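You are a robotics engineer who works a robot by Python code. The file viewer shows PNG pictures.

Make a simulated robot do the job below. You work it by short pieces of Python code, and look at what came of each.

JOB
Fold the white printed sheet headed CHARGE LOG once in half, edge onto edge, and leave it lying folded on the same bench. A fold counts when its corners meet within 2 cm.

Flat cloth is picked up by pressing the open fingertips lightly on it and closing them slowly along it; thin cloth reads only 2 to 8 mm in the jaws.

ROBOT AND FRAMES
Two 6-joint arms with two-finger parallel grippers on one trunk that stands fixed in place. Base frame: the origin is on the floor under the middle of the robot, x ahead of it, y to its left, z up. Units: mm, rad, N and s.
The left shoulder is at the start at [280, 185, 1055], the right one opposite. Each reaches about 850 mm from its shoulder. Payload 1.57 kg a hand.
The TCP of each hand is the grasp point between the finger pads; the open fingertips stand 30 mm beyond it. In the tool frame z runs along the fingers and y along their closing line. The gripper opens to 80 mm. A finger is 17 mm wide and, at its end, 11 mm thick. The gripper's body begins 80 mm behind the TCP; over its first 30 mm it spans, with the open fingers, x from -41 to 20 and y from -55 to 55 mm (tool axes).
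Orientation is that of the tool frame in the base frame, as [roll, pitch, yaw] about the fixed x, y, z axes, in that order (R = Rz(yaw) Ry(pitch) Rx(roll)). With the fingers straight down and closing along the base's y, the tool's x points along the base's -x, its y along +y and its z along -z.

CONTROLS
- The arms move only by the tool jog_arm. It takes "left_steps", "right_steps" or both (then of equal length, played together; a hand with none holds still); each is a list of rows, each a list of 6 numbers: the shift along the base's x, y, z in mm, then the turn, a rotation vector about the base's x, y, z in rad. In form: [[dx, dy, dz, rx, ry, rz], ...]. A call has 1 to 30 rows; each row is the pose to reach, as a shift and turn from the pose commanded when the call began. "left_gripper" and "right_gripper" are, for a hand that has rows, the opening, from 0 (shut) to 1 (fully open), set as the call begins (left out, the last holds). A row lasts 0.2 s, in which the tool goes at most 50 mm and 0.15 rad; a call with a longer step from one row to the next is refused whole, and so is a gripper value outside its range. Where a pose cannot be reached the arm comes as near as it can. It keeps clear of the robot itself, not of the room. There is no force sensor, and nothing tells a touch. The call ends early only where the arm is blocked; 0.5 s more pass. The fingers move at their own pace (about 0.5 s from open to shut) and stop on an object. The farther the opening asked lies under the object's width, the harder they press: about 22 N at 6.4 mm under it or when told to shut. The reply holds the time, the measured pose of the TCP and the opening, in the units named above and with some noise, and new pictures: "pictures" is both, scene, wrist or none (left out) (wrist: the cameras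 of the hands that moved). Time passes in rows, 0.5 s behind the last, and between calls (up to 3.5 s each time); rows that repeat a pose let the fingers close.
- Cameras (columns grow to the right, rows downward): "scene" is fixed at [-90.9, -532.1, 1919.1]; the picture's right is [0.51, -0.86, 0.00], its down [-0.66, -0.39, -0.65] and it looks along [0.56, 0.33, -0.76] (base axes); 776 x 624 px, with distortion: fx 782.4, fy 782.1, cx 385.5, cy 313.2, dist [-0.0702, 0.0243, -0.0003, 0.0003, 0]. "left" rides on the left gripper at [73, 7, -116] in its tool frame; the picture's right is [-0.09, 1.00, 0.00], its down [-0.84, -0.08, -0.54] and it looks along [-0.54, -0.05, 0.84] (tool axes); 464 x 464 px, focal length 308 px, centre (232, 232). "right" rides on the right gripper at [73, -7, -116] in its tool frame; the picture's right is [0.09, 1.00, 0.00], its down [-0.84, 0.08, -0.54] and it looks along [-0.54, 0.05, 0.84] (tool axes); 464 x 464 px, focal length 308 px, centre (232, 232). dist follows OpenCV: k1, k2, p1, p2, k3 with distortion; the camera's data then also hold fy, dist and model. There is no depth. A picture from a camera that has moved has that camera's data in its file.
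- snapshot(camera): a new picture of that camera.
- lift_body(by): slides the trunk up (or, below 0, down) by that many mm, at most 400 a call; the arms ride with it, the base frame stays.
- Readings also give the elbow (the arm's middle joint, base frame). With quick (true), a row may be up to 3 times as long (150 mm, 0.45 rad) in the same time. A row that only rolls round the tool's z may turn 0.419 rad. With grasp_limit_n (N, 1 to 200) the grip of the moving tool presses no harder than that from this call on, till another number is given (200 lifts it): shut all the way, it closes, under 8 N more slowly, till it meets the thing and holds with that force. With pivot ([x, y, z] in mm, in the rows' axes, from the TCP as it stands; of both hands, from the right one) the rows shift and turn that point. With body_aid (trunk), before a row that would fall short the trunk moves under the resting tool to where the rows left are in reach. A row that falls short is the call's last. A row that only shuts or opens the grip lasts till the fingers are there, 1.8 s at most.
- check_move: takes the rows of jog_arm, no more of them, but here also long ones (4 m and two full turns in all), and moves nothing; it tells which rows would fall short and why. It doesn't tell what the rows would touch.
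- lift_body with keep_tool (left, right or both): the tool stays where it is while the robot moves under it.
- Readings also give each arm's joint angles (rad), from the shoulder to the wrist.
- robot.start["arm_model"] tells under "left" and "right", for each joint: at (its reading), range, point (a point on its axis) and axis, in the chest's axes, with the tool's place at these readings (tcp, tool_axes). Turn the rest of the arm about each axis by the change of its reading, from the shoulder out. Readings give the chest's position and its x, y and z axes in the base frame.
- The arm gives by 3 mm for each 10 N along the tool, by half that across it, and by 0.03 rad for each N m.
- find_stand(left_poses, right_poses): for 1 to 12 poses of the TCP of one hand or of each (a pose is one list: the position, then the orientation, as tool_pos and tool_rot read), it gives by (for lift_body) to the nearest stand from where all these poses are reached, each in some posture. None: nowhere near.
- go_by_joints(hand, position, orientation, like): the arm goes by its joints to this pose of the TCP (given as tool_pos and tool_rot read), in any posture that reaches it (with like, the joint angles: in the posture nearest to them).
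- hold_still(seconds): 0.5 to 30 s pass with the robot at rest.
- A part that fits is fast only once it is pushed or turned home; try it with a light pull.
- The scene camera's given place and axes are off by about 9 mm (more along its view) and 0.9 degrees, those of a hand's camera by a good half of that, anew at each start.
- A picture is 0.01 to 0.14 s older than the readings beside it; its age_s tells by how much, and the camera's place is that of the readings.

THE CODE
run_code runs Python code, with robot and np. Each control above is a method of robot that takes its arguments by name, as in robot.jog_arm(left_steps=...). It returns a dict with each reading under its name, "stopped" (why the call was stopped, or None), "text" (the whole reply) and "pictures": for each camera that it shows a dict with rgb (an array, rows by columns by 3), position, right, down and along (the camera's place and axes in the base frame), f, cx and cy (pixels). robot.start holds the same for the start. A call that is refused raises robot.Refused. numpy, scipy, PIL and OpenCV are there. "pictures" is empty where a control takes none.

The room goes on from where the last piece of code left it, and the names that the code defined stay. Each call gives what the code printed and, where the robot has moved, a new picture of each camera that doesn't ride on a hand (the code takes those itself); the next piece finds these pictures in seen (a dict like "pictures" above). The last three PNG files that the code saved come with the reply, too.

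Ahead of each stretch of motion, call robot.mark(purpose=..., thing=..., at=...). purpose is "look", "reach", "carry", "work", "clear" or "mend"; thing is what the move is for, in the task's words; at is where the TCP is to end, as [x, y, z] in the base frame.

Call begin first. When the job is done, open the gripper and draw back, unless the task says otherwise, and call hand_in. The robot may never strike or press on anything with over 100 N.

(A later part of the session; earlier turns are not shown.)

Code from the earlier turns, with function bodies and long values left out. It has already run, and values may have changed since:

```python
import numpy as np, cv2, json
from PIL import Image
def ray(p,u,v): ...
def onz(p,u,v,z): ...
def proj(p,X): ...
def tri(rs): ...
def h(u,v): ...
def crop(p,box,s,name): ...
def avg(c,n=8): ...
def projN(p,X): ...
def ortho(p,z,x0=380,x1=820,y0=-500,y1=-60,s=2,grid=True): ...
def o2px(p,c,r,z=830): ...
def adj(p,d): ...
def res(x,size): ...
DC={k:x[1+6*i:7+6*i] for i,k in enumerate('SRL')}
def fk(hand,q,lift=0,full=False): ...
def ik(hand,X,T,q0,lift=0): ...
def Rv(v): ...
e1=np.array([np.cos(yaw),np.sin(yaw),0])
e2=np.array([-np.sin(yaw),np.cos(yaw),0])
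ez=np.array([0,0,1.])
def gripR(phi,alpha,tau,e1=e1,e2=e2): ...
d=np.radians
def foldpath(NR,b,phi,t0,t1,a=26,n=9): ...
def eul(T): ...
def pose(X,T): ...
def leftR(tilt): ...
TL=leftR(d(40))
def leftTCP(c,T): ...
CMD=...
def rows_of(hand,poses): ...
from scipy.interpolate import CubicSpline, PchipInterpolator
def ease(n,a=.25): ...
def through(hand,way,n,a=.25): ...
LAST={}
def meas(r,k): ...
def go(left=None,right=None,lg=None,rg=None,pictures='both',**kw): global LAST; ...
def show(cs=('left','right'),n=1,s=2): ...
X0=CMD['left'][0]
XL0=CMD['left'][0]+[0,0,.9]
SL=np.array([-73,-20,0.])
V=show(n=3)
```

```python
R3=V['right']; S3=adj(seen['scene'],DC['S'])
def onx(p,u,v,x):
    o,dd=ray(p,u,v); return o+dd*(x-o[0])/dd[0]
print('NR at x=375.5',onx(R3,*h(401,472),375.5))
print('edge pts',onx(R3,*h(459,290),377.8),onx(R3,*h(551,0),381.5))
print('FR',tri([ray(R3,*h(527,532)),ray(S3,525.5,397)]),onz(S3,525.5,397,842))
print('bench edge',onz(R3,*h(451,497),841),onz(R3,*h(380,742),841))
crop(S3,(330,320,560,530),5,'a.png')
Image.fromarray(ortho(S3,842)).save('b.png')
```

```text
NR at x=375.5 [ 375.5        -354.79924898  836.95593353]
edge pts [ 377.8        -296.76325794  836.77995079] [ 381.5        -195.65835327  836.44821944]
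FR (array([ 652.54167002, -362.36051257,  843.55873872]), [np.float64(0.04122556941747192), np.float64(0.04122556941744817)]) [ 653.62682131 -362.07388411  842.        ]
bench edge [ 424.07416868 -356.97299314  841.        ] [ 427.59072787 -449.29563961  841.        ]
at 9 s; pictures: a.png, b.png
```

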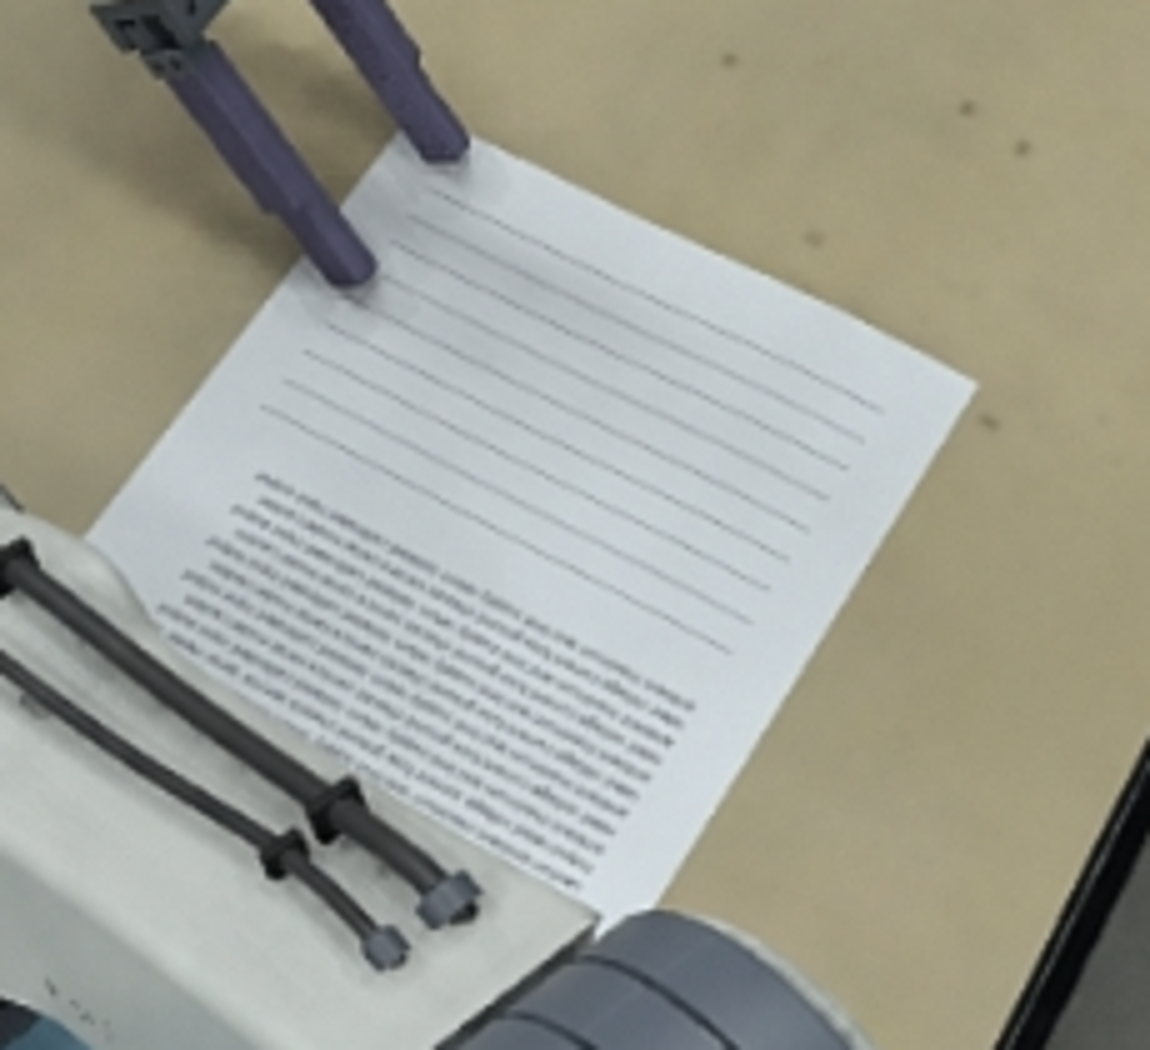

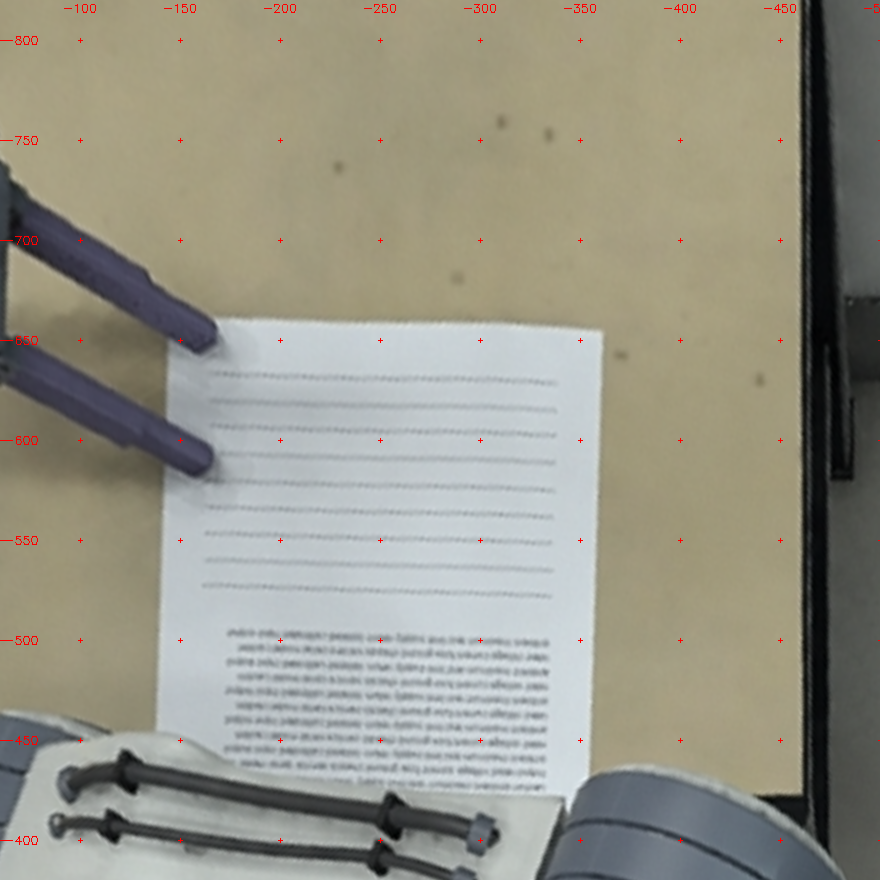

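```python
ZP=842.
NR1=np.array([375.0,-352.,ZP]); A_,B_=30,70; PHI=d(40)
TG=gripR(PHI,0,d(20)); tipG=NR1+A_*e1+B_*e2+[0,0,-3.5]
XG=tipG-30*TG[:,2]
path=foldpath(NR1,B_,PHI,d(20),d(35),a=A_)
w=through('right',[(np.array([354,-329,851.]),TG),(XG,TG)],7,a=.35)
print(robot.check_move(right_steps=rows_of('right',w+path))['text'])
robot.mark(purpose='reach',thing='white printed sheet headed CHARGE LOG',at=[float(v) for v in XG])
r=go(right=w,pictures='none')
V=show(n=2)
```

```text
every row is in reach
left t 10.9 [ 614.4 -148.1  869. ] err [-0.3  1.2  1. ] [-0.008 -0.     0.001] open 50.0 [-0.506, 0.674, 0.0, 2.03, 1.475, 0.618, 0.709]
right t 10.9 [ 385.9 -300.5  850.1] err [ 0.7 -0.1  1.3] [-0.001  0.     0.002] open 40.1 [1.813, 0.944, 0.0, 2.435, 0.737, 1.037, -1.742]
at 11 s; pictures: scene, left.png, right.png
```

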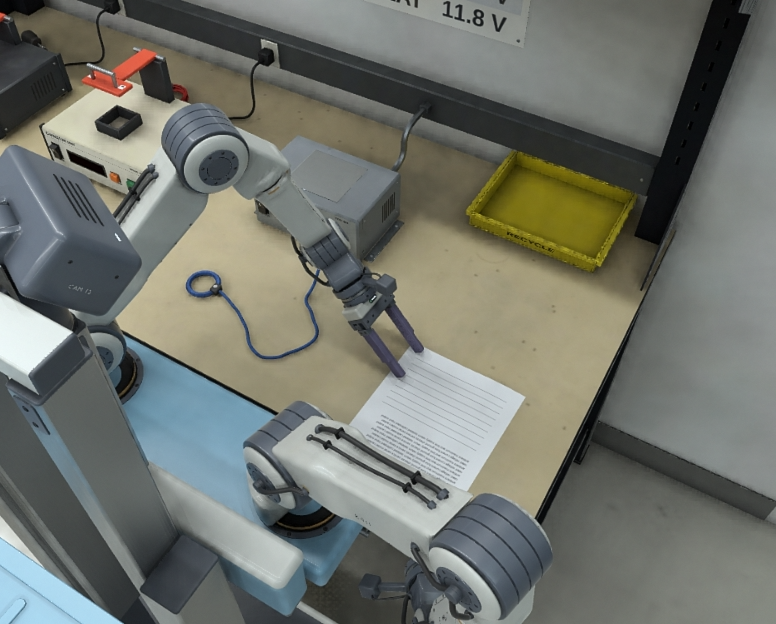

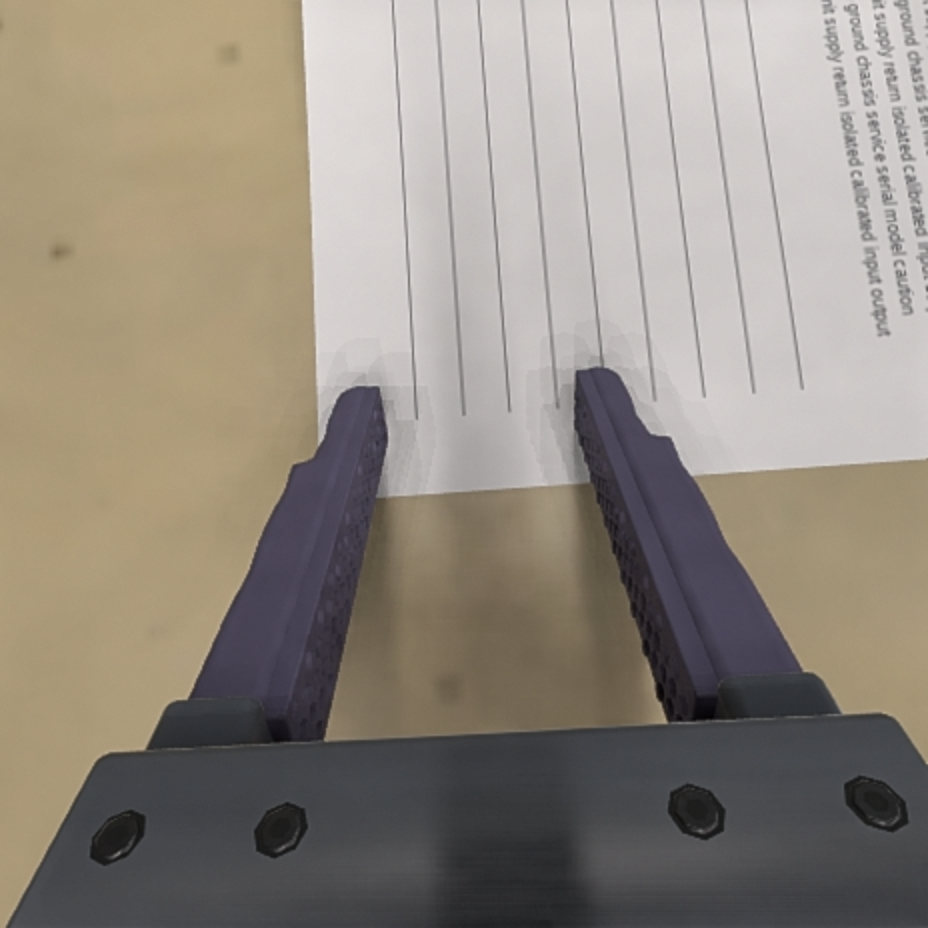

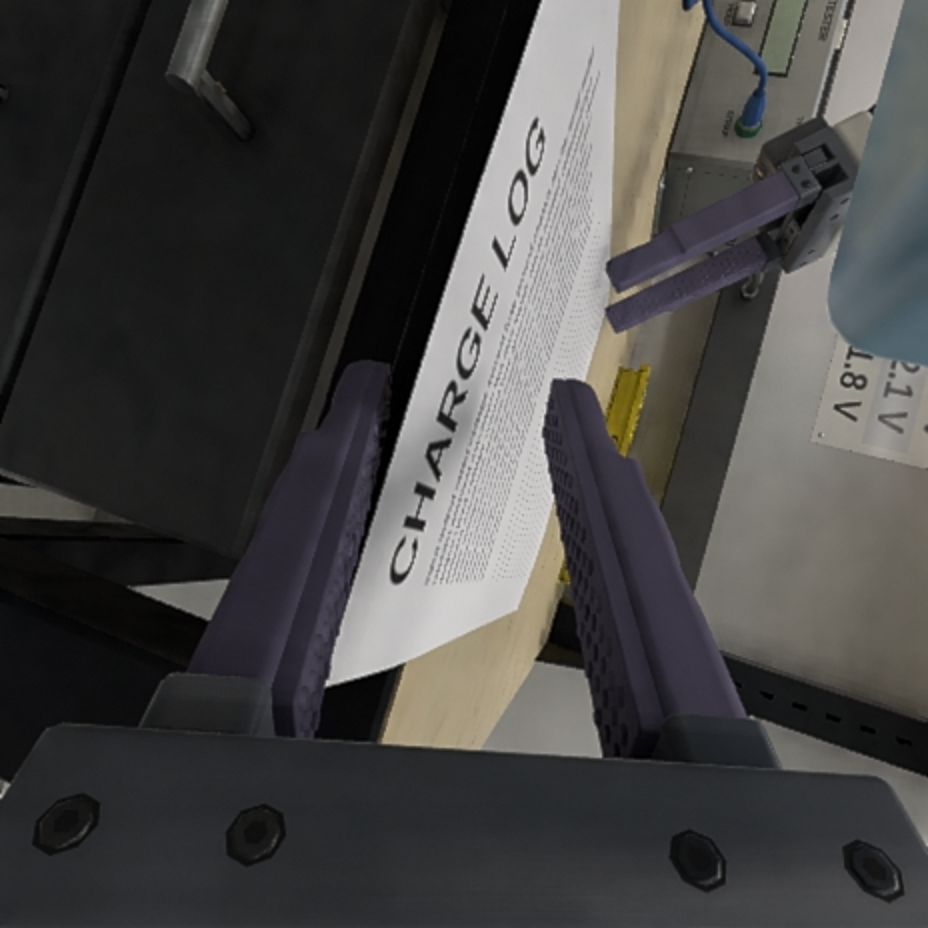

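```python
r=go(right=[(XG+[0,0,z],TG) for z in(.5,1,1.5,2,2.5,3)],rg=0,grasp_limit_n=15,pictures='none')
V=show(n=2)
```

```text
left t 13.6 [ 614.  -148.3  869. ] err [-0.7  1.   1. ] [-0.008 -0.    -0.001] open 50.0 [-0.506, 0.674, 0.0, 2.03, 1.475, 0.62, 0.709]
right t 13.6 [ 385.9 -300.   853.7] err [0.7 0.4 1.9] [ 0.005 -0.008 -0.002] open 2.9 [1.819, 0.939, 0.0, 2.436, 0.731, 1.047, -1.735]
at 14 s; pictures: scene, left.png, right.png
```

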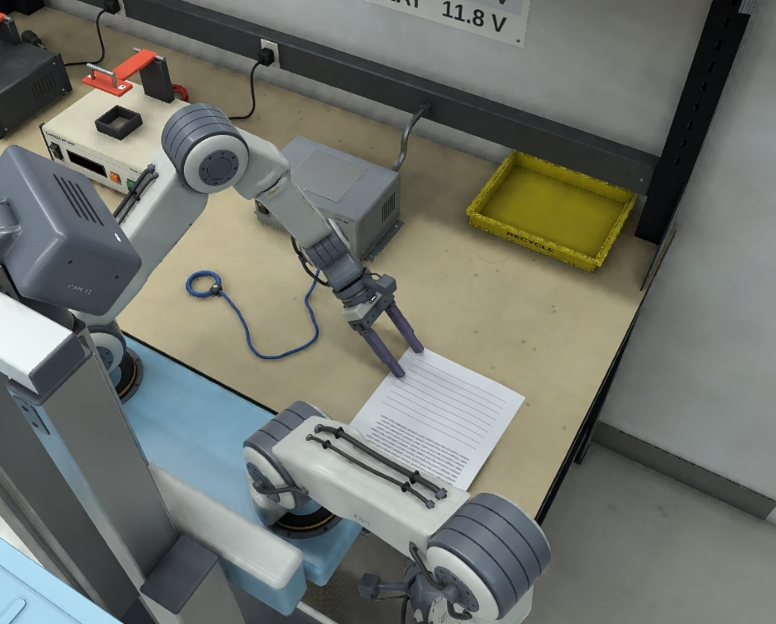

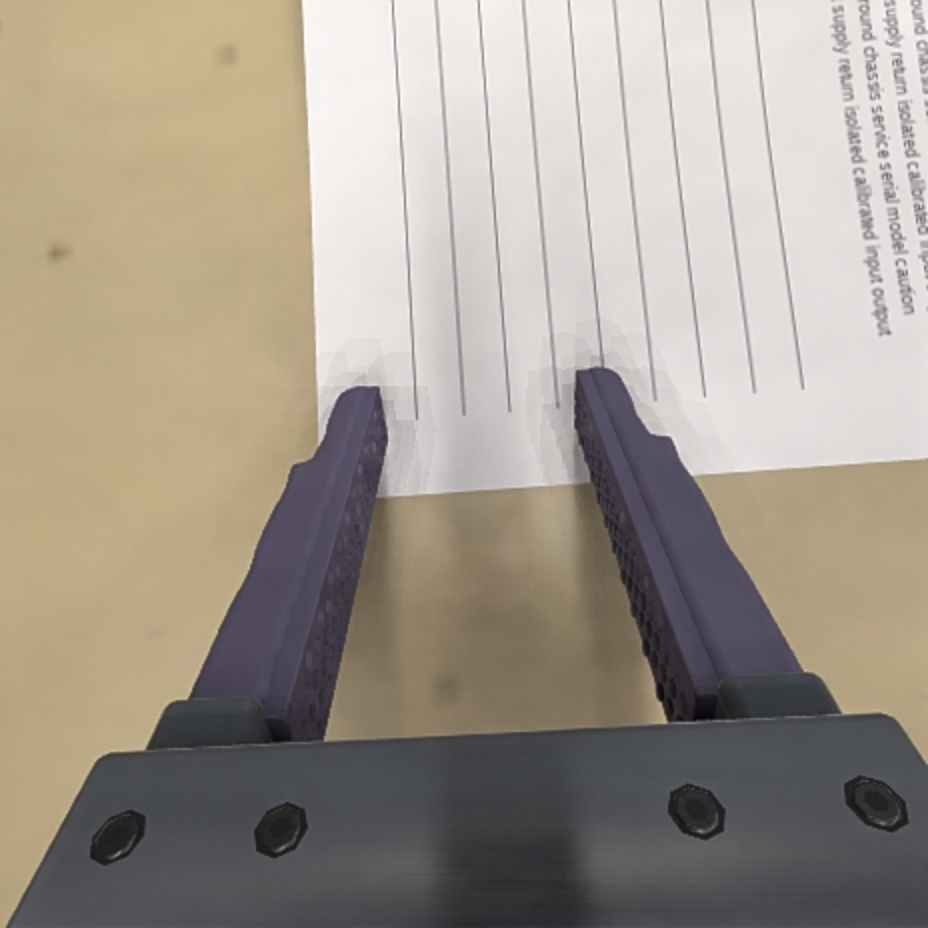

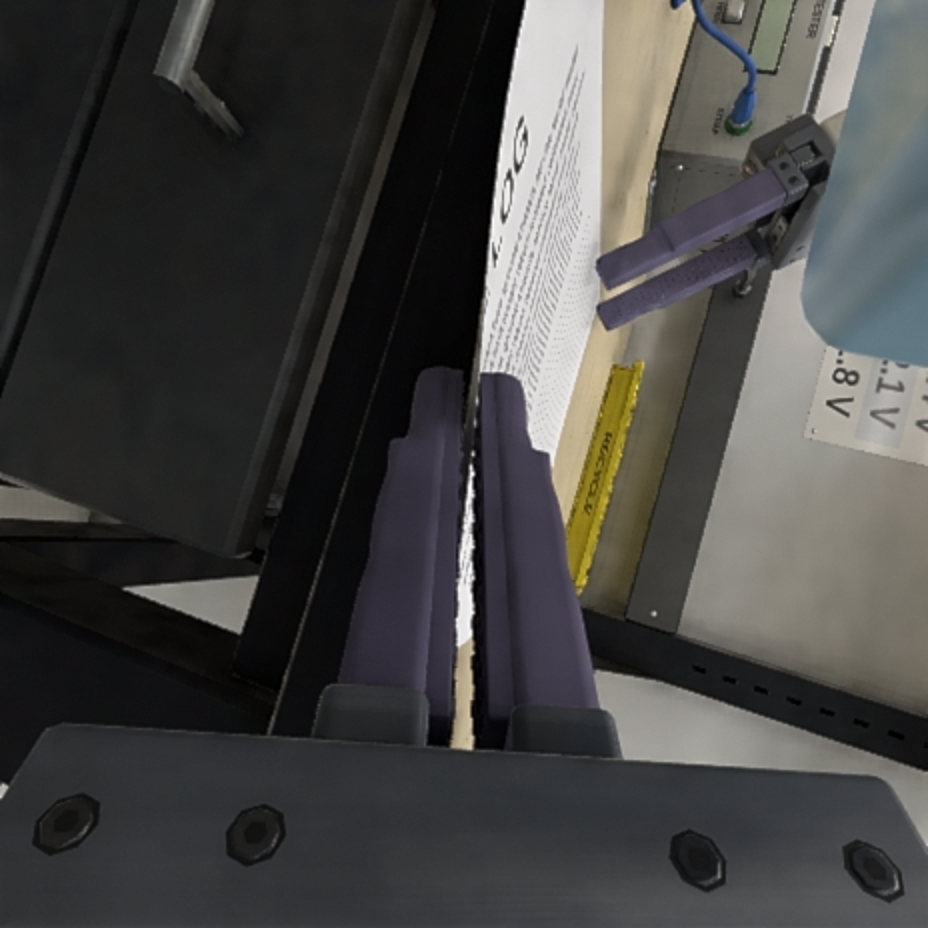

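```python
def fold_pose(t,t0=d(20),t1=d(30)):
    al=np.pi*t; rr=55-33*t*t; ut=float(PchipInterpolator([0,.25,.5,1],[150,160,170,174])(t)); l=ut-rr*al-A_
    u=ut-rr*np.sin(al)-l*np.cos(al); w=rr*(1-np.cos(al))+l*np.sin(al)
    u+=3*np.sin(np.pi*min(1,t/.5))
    tau=t0*max(0,1-t/.3)**2-t1*max(0,(t-.5)/.5)**2
    T=gripR(PHI,al,tau); tip=NR1+e1*u+e2*B_+ez*w
    return tip-30*T[:,2],T
w=[fold_pose(t) for t in .55*ease(16,.2)]
print(robot.check_move(right_steps=rows_of('right',w))['text'])
robot.mark(purpose='work',thing='white printed sheet headed CHARGE LOG',at=[float(v) for v in fold_pose(1)[0]])
r=go(right=w,pictures='none')
V=show(n=2)
```

```text
every row is in reach
left t 17.4 [ 614.  -148.4  869. ] err [-0.7  0.9  1. ] [-0.008 -0.    -0.001] open 50.0 [-0.506, 0.674, 0.0, 2.032, 1.475, 0.618, 0.709]
right t 17.4 [ 515.9 -306.5  980.4] err [-0.3 -0.4  1.5] [-0.002  0.     0.003] open 1.7 [0.801, 0.374, 0.0, 2.054, 0.401, 1.34, 0.639]
at 18 s; pictures: scene, left.png, right.png
```

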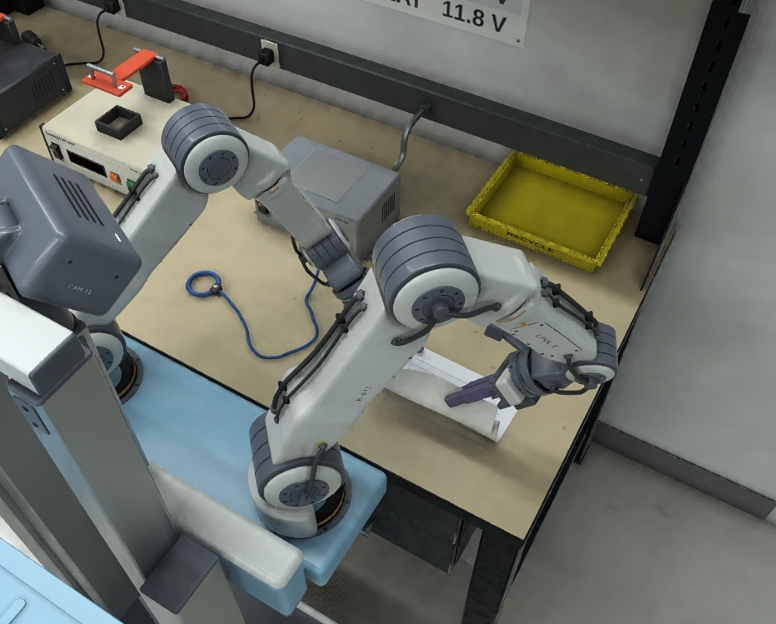

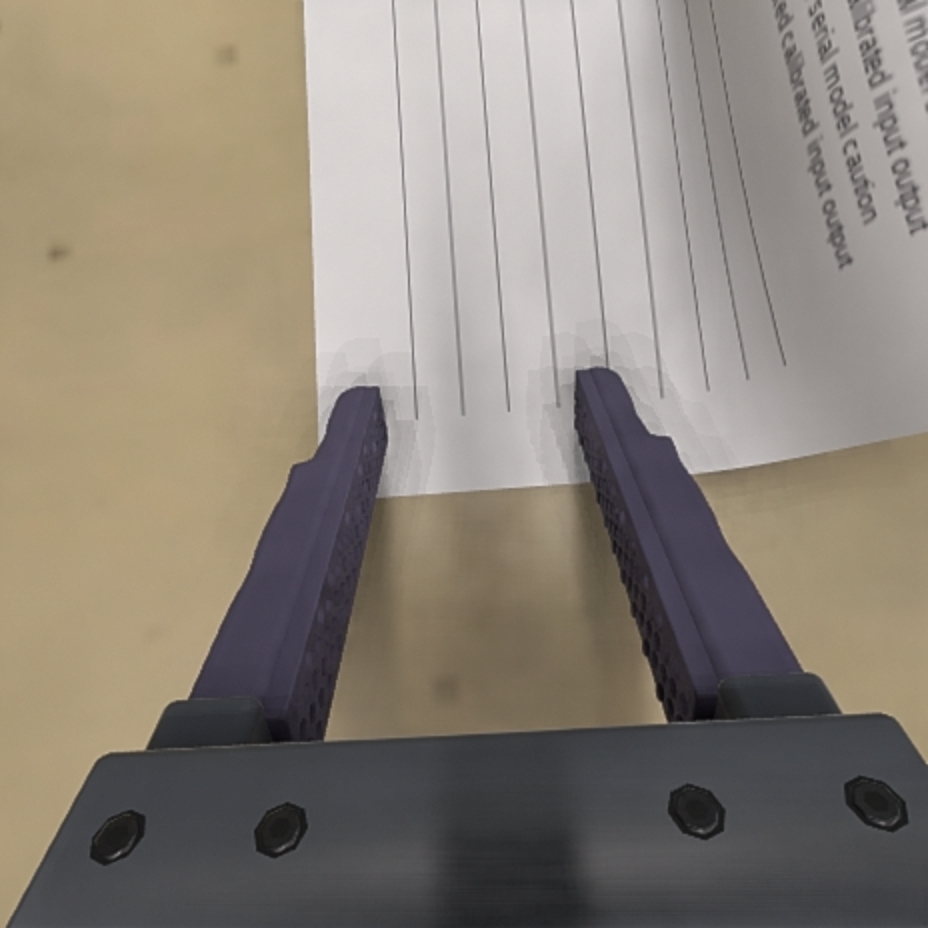

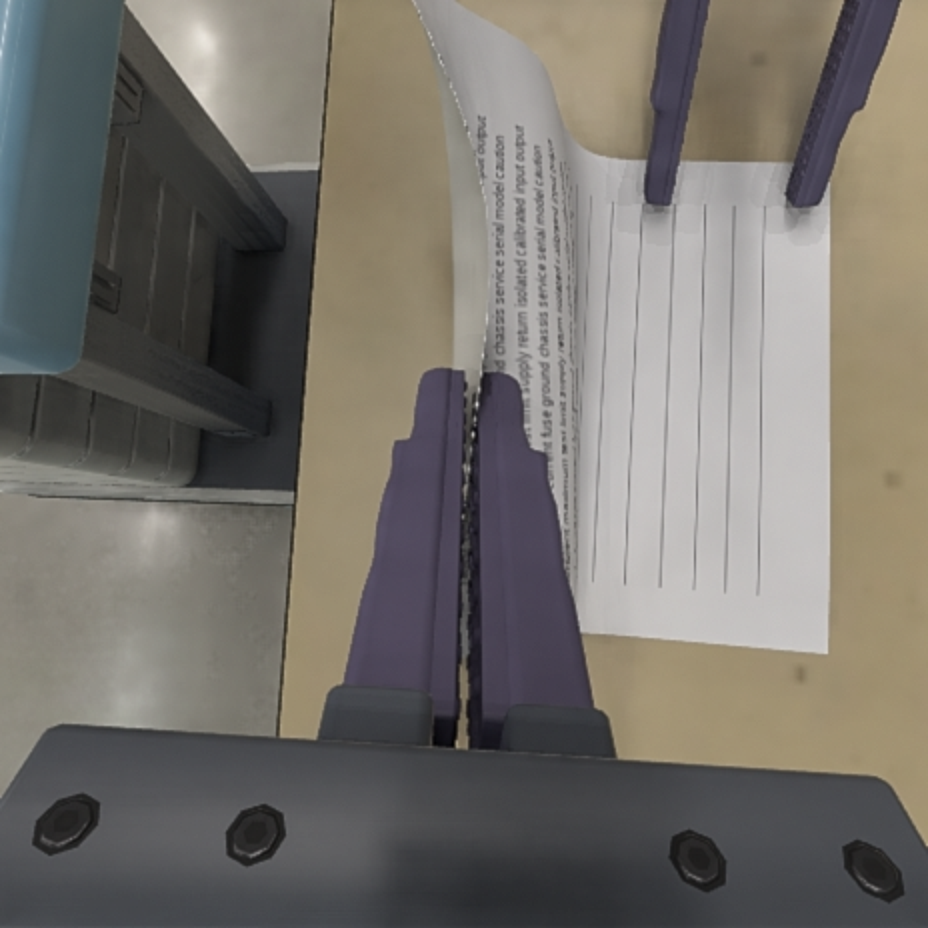

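```python
V=show(('scene','right'),n=5)
crop(V['scene'],(370,330,560,470),6,'a.png'); crop(V['right'],(180,0,440,340),4,'b.png')
import os; os.remove('scene.png'); os.remove('right.png')
R4=V['right']
print('FR',onz(R4,*h(828,654),ZP),'far edge',onz(R4,*h(829,200),ZP),'left edge',onz(R4,*h(780,162),ZP),'right edge',onz(R4,*h(590,634),ZP))
X,T=meas(LAST,'right')
F0=gripR(PHI,0,0); 
def flap_pt(a,b,X,T): # where the material point would be if the flap were rigid in the jaws
    v=(a-A_)*e1+(b-B_)*e2
    return X+30*T[:,2]+T@(F0.T@v)
for a,b in((0,0),(0,216),(0,108),(30,70)):
    P_=flap_pt(a,b,X,T); print(a,b,P_.round(0),(proj(V['scene'],P_)-[370,330])*6,proj(R4,P_)*2)
```

```text
FR [ 653.71726415 -365.45224532  842.        ] far edge [ 661.05944355 -166.90791303  842.        ] left edge [ 640.49434802 -147.95552356  842.        ] right edge [ 557.6711183  -362.52928157  842.        ]
0 0 [ 515. -357.  987.] [759.76700078 467.74089823] [450.18977553 696.28853411]
0 216 [ 523. -141.  987.] [-9.38855613 81.30850387] [ 517.43868773 -215.38553962]
0 108 [ 519. -249.  987.] [363.06413111 268.58676289] [487.16260465 195.05857162]
30 70 [ 513. -287.  958.] [482.82967386 420.02769659] [466.76516441 392.70139223]
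at 18 s; pictures: a.png, b.png
```

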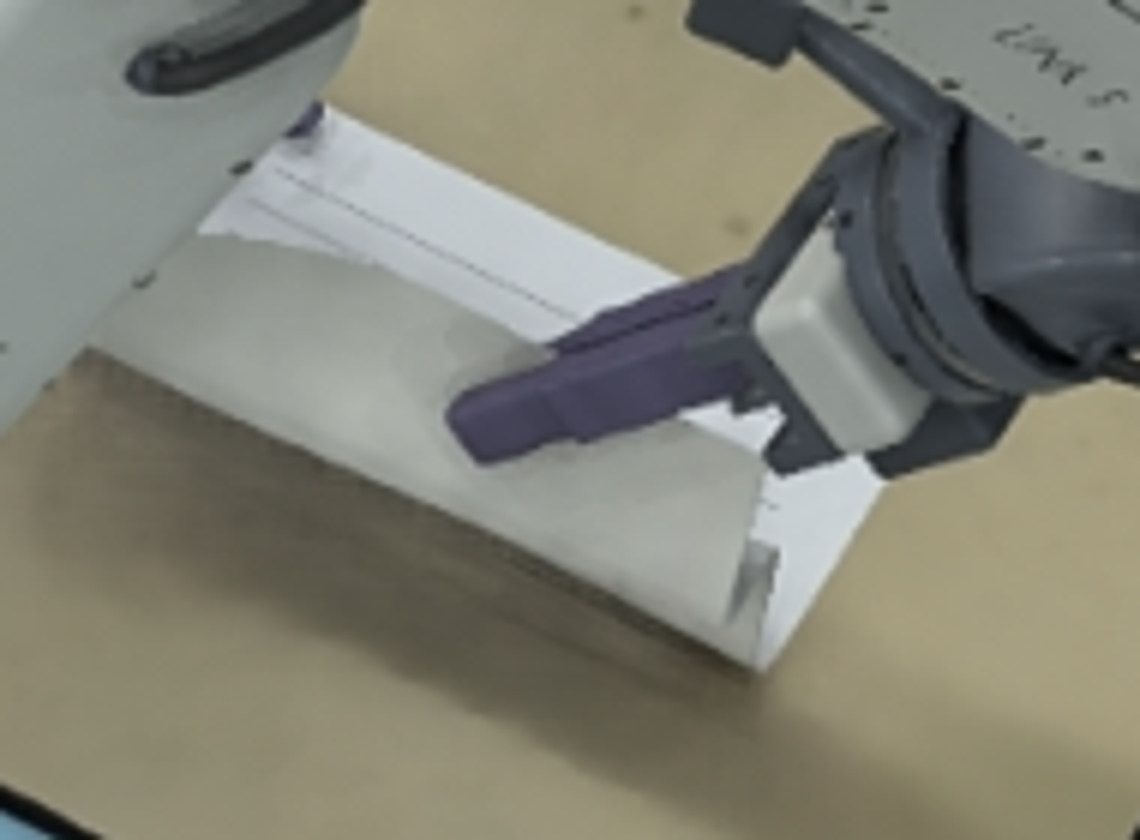

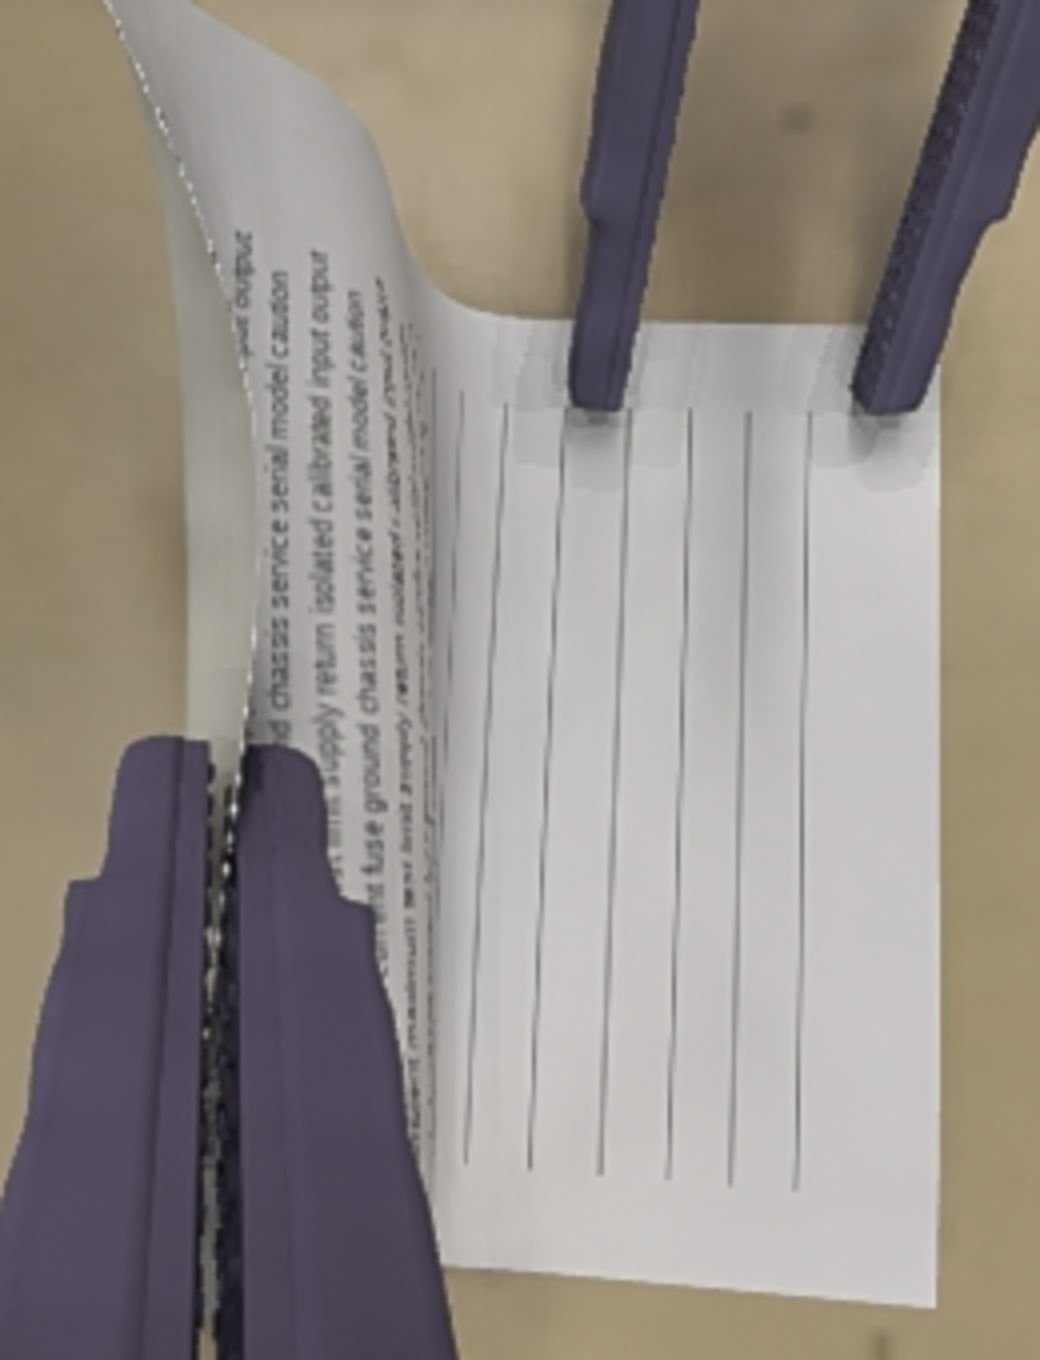

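```python
w=[fold_pose(t) for t in .55+.35*ease(11,.25)]
print(w[-1][0],robot.check_move(right_steps=rows_of('right',w))['text'])
r=go(right=w,pictures='none')
V=show(n=2)
```

```text
[ 620.04801732 -308.5241609   932.98698406] every row is in reach
left t 20.2 [ 614.  -148.4  869. ] err [-0.7  0.9  1. ] [-0.008  0.001 -0.   ] open 50.0 [-0.506, 0.674, 0.0, 2.03, 1.475, 0.62, 0.71]
right t 20.2 [ 620.5 -307.7  932.1] err [ 0.5  0.8 -0.9] [-0.006 -0.001  0.001] open 1.7 [0.513, 0.963, 0.0, 1.299, 0.279, 1.847, 1.59]
at 20 s; pictures: scene, left.png, right.png
```

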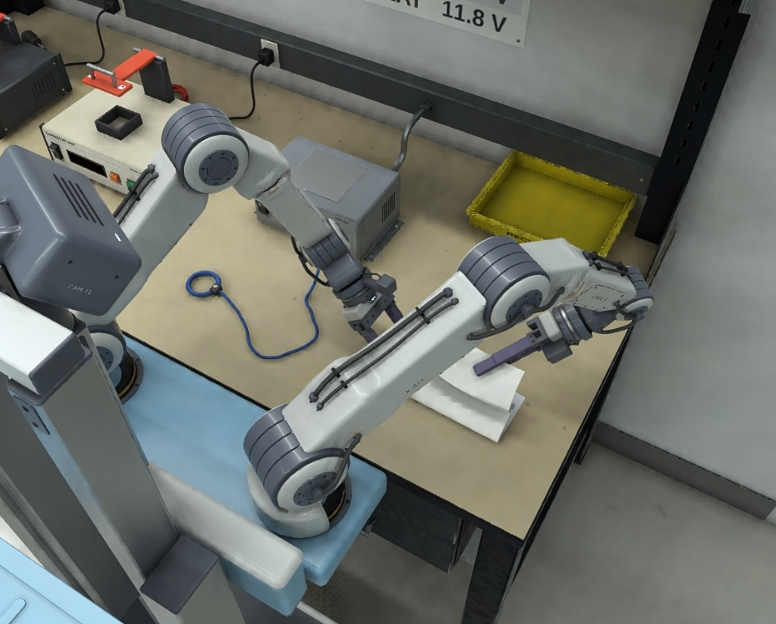

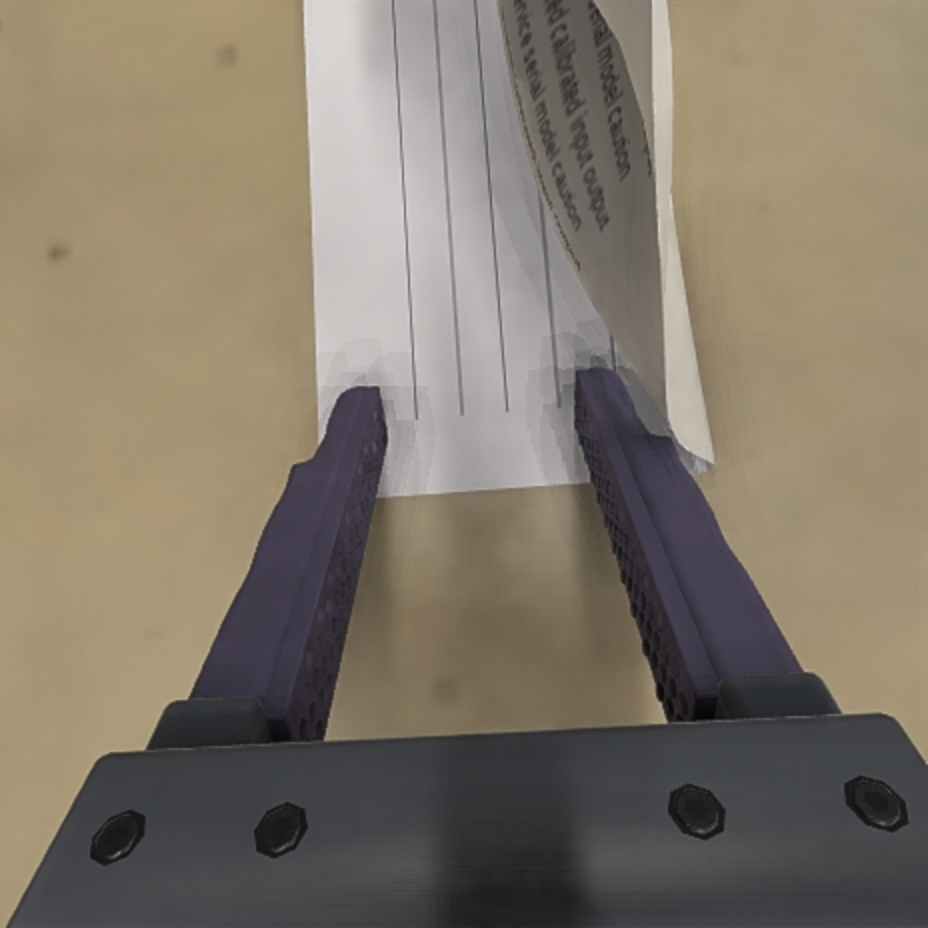

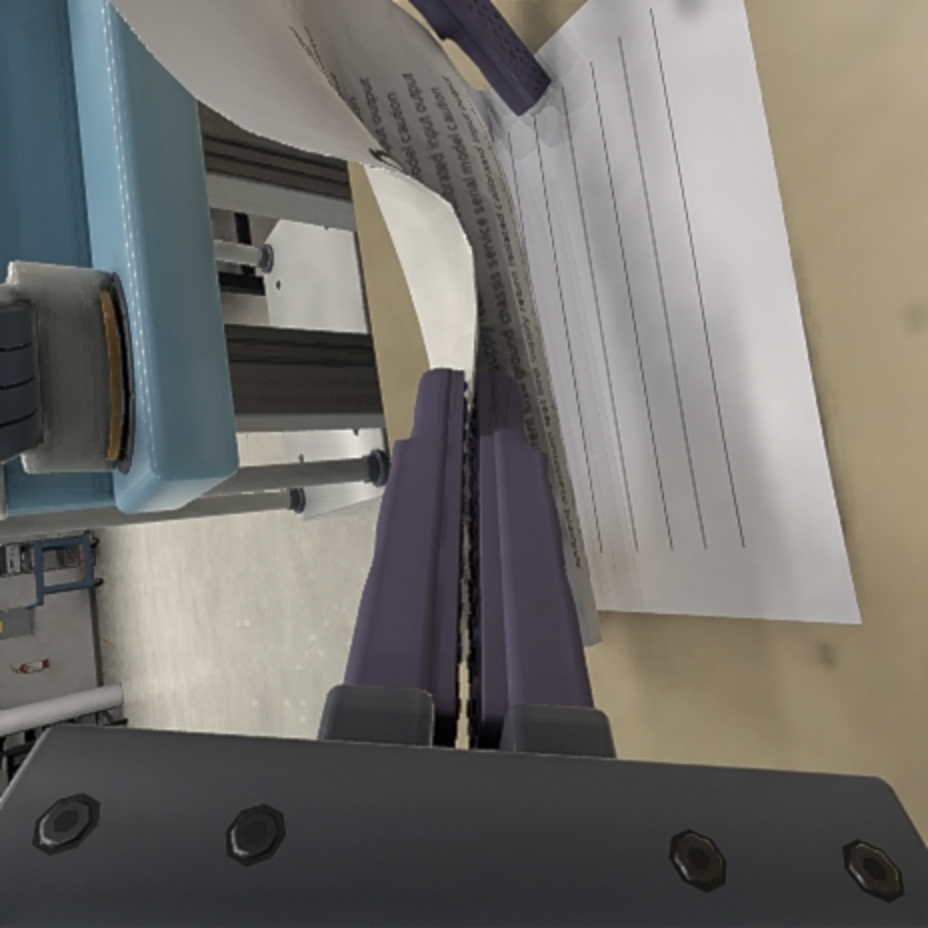

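```python
V=show(('scene','right','left'),n=5)
for f in('scene','right','left'): os.remove(f+'.png')
crop(V['scene'],(340,290,560,460),6,'a.png'); crop(V['right'],(40,0,330,340),4,'b.png'); crop(V['left'],(220,0,400,260),5,'c.png')
X,T=meas(LAST,'right')
for a,b in((0,0),(0,216),(0,108),(30,70),(60,0),(90,0)):
    P_=flap_pt(a,b,X,T); print(a,b,P_.round(0),((proj(V['scene'],P_)-[340,290])*6).round(),(proj(V['right'],P_)*2).round(),(proj(V['left'],P_)*2).round())
print(V['left']['position'],V['right']['position'])
for z in(845,855,865): print(z,onz(V['scene'],498,441,z),onz(V['left'],*h(715,465),z))
```

```text
0 0 [ 620. -357.  946.] [1098.  498.] [463. 688.] [ 253. -974.]
0 216 [ 647. -147.  903.] [424. 212.] [ 528. -211.] [270. 470.]
0 108 [ 633. -252.  925.] [746. 348.] [499. 194.] [ 262. -197.]
30 70 [ 604. -289.  916.] [818. 503.] [477. 390.] [ 430. -338.]
60 0 [ 570. -357.  914.] [999. 713.] [453. 641.] [ 569. -629.]
90 0 [ 544. -357.  897.] [950. 821.] [450. 627.] [ 674. -513.]
[ 608.63654269 -130.14145082 1007.15804635] [ 728.49803969 -326.34218691 1017.54490575]
845 [ 552.85266969 -359.10690683  845.        ] [ 550.98398063 -144.89676037  845.        ]
855 [ 546.8525656  -360.71032186  855.        ] [ 554.53931219 -143.98682652  855.        ]
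865 [ 540.85246151 -362.31373689  865.        ] [ 558.09464376 -143.07689267  865.        ]
at 20 s; pictures: a.png, b.png, c.png
```

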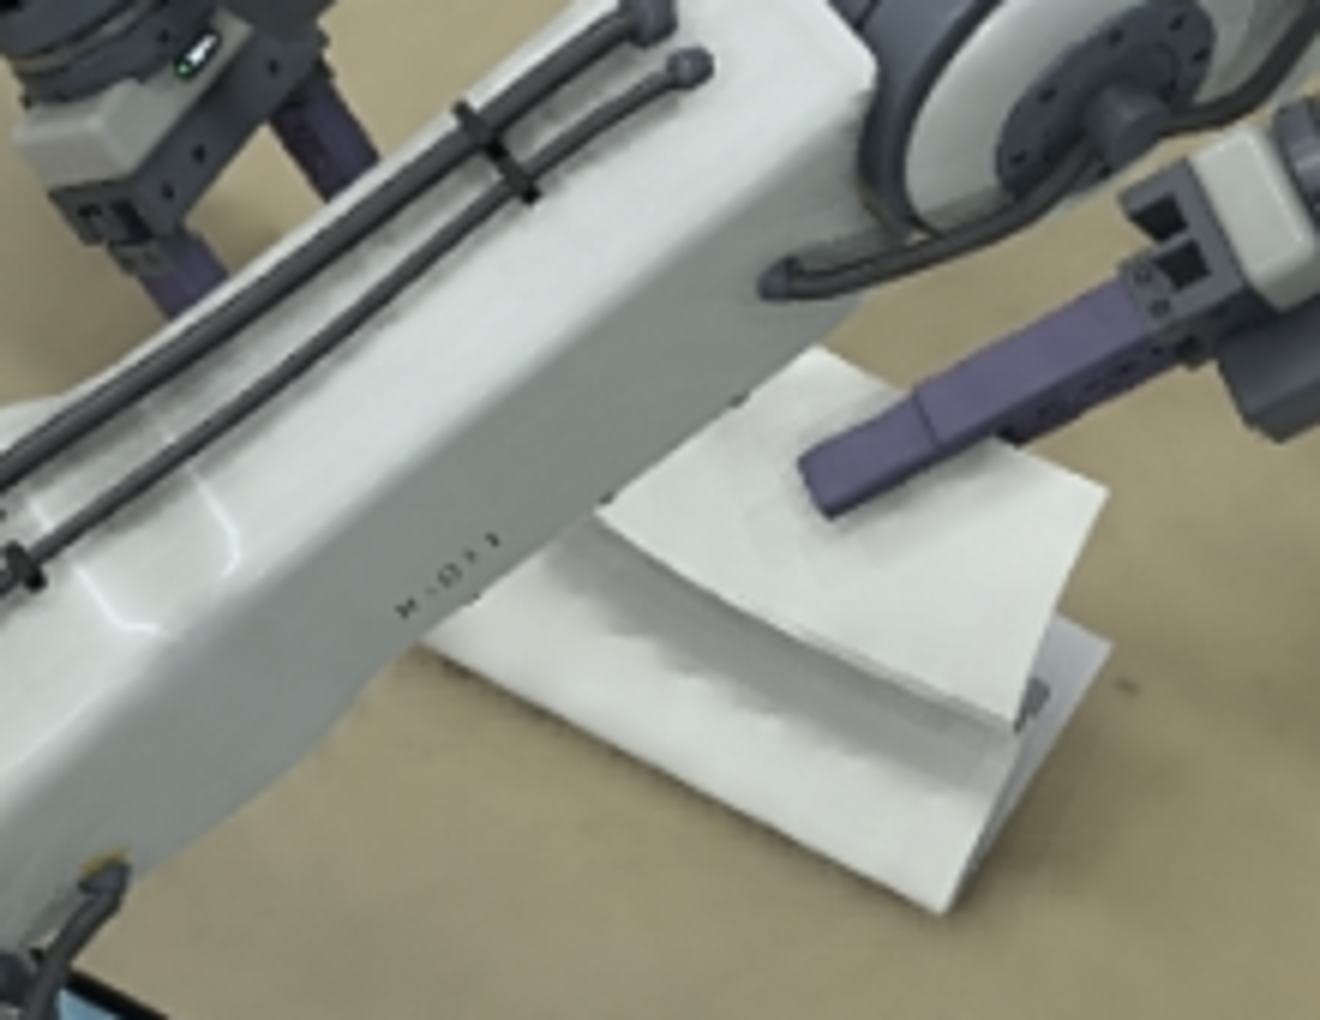

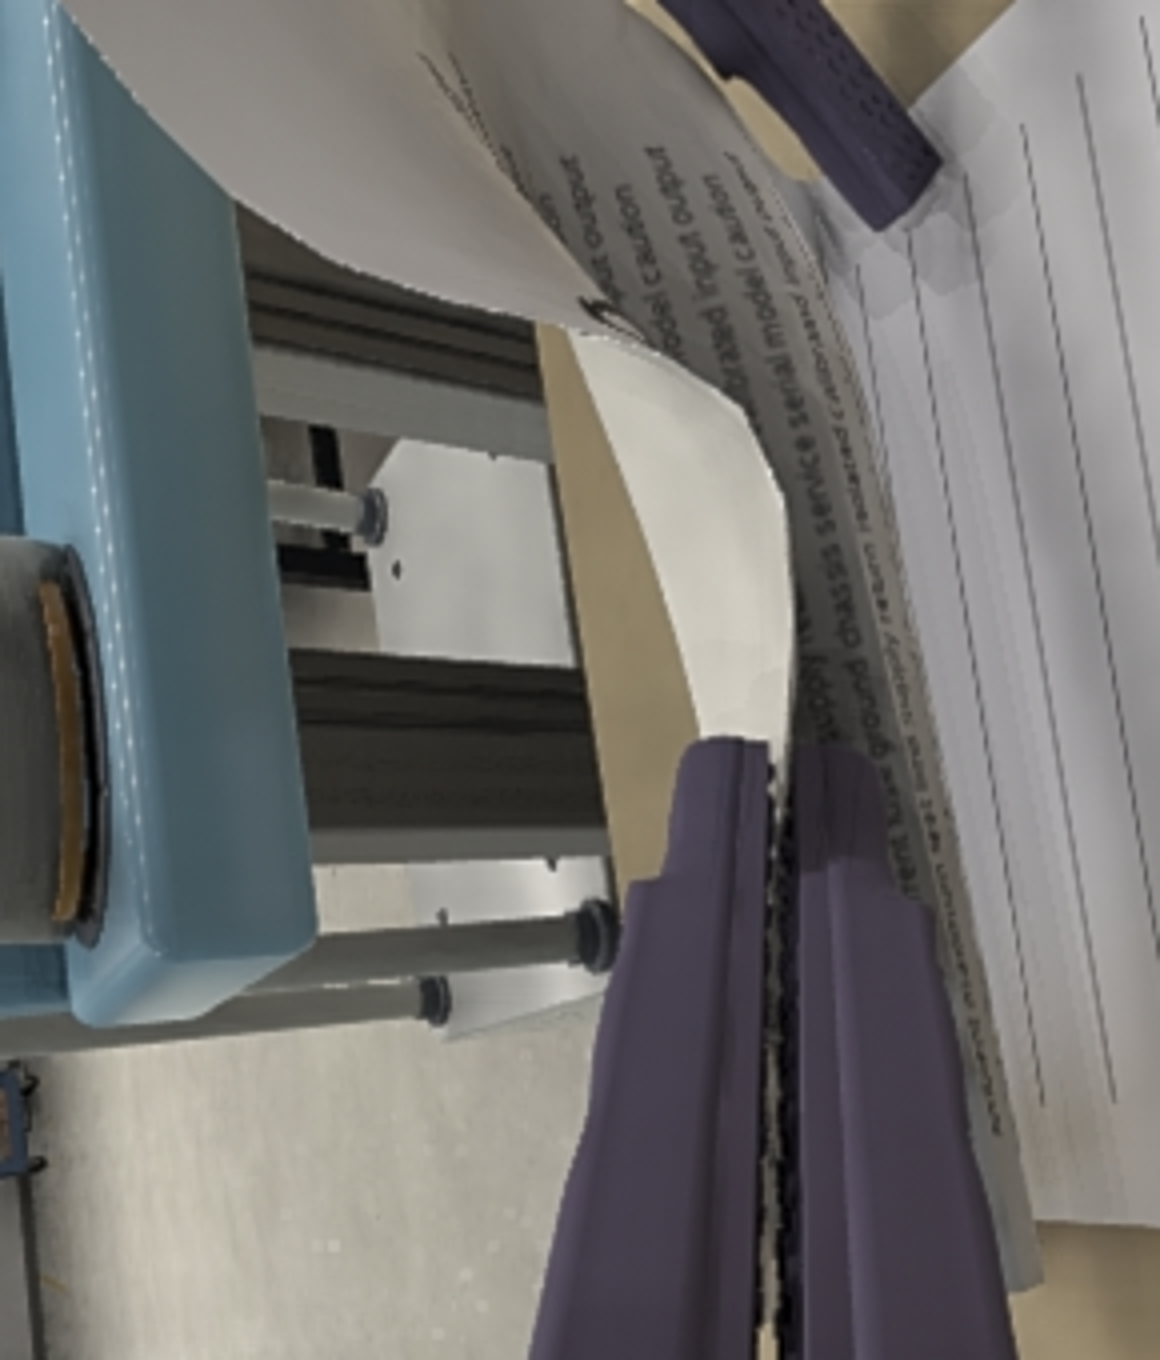

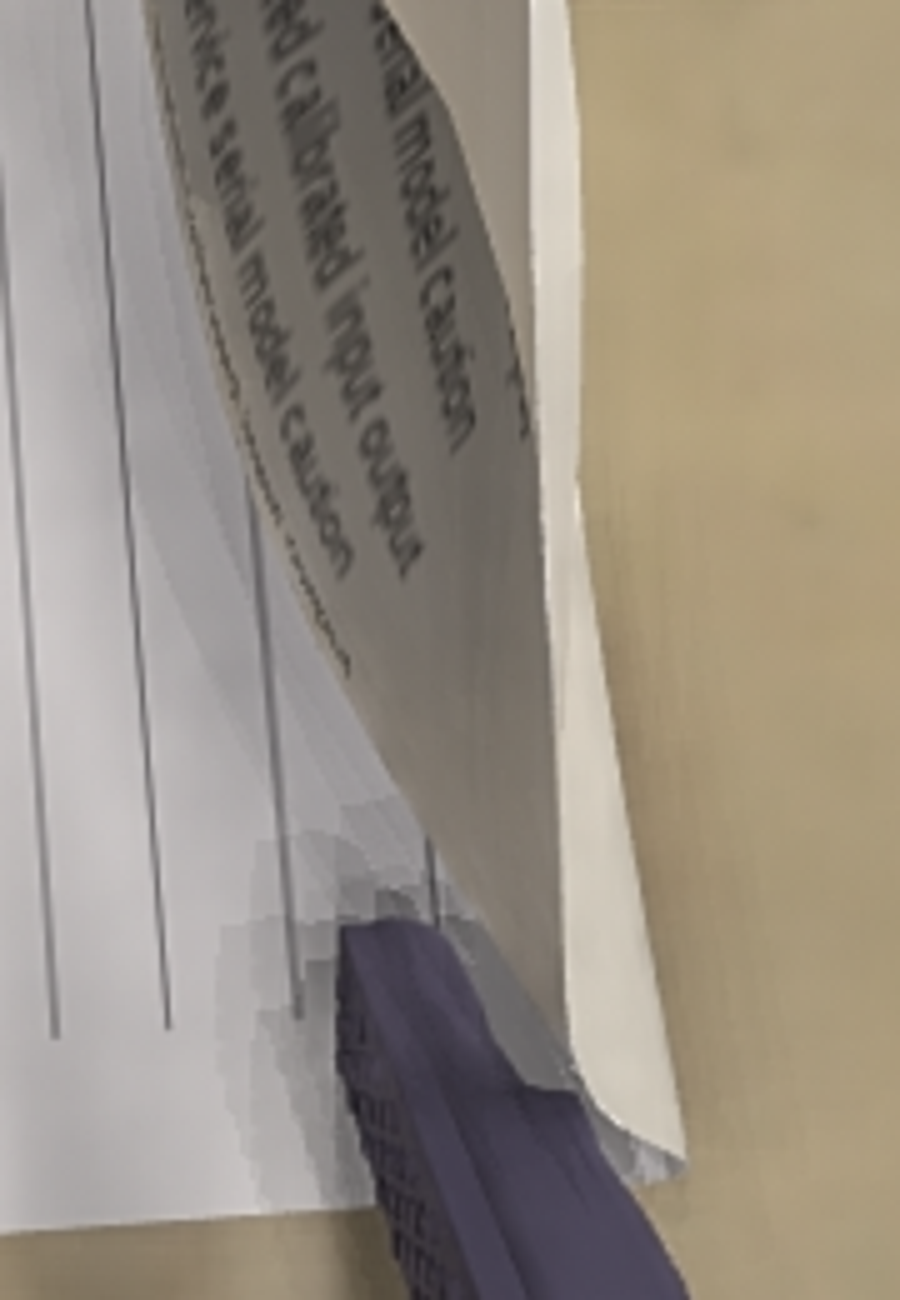

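```python
def onb(p,u,v,b):
    o,dd=ray(p,u,v); s=((NR1+e2*b-o)@e2)/(dd@e2); P_=o+dd*s-NR1
    return np.array([P_@e1,P_[2]]).round(0)
S5,R5,L5=V['scene'],V['right'],V['left']
for b in(0,-2):
  print('right edge now b',b,[onb(S5,340+(c+.5)/6-.5,290+(r_+.5)/6-.5,b) for c,r_ in((1108,490),(1060,608),(1015,728),(1047,685),(1015,770),(945,915),(1112,645))])
print('right edge by right cam',[onb(R5,*h(c,r_),-3) for c,r_ in((861,624),(600,610),(597,642))])
print('left edge now',[onb(R5,40+(c+.5)/4-.5,(r_+.5)/4-.5,214) for c,r_ in((1020,0),(905,105),(815,185),(760,135),(700,60),(630,0))])
print('left edge t=.55',[onb(R4,180+(c+.5)/4-.5,(r_+.5)/4-.5,214) for c,r_ in((860,323),(560,320),(500,315),(450,297),(415,265),(390,190),(365,125),(320,80),(250,40),(185,0))])
crop(S5,(470,350,540,450),12,'a.png'); crop(R5,(230,200,340,350),8,'b.png')
```

```text
right edge now b 0 [array([238., 119.]), array([220.,  90.]), array([204.,  55.]), array([224.,  50.]), array([212.,  24.]), array([178.,  -1.]), array([278.,   1.])]
right edge now b -2 [array([231., 129.]), array([213., 100.]), array([197.,  66.]), array([217.,  60.]), array([205.,  35.]), array([171.,  10.]), array([270.,  12.])]
right edge by right cam [array([280.,   5.]), array([192.,   4.]), array([225.,  43.])]
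left edge now [array([228.,  -2.]), array([199.,   0.]), array([173.,   3.]), array([180.,  22.]), array([190.,  43.]), array([196.,  61.])]
left edge t=.55 [array([263.,  -1.]), array([196.,  -1.]), array([182.,   1.]), array([170.,   8.]), array([161.,  19.]), array([154.,  42.]), array([149.,  59.]), array([140.,  70.]), array([128.,  79.]), array([117.,  87.])]
at 20 s; pictures: a.png, b.png
```

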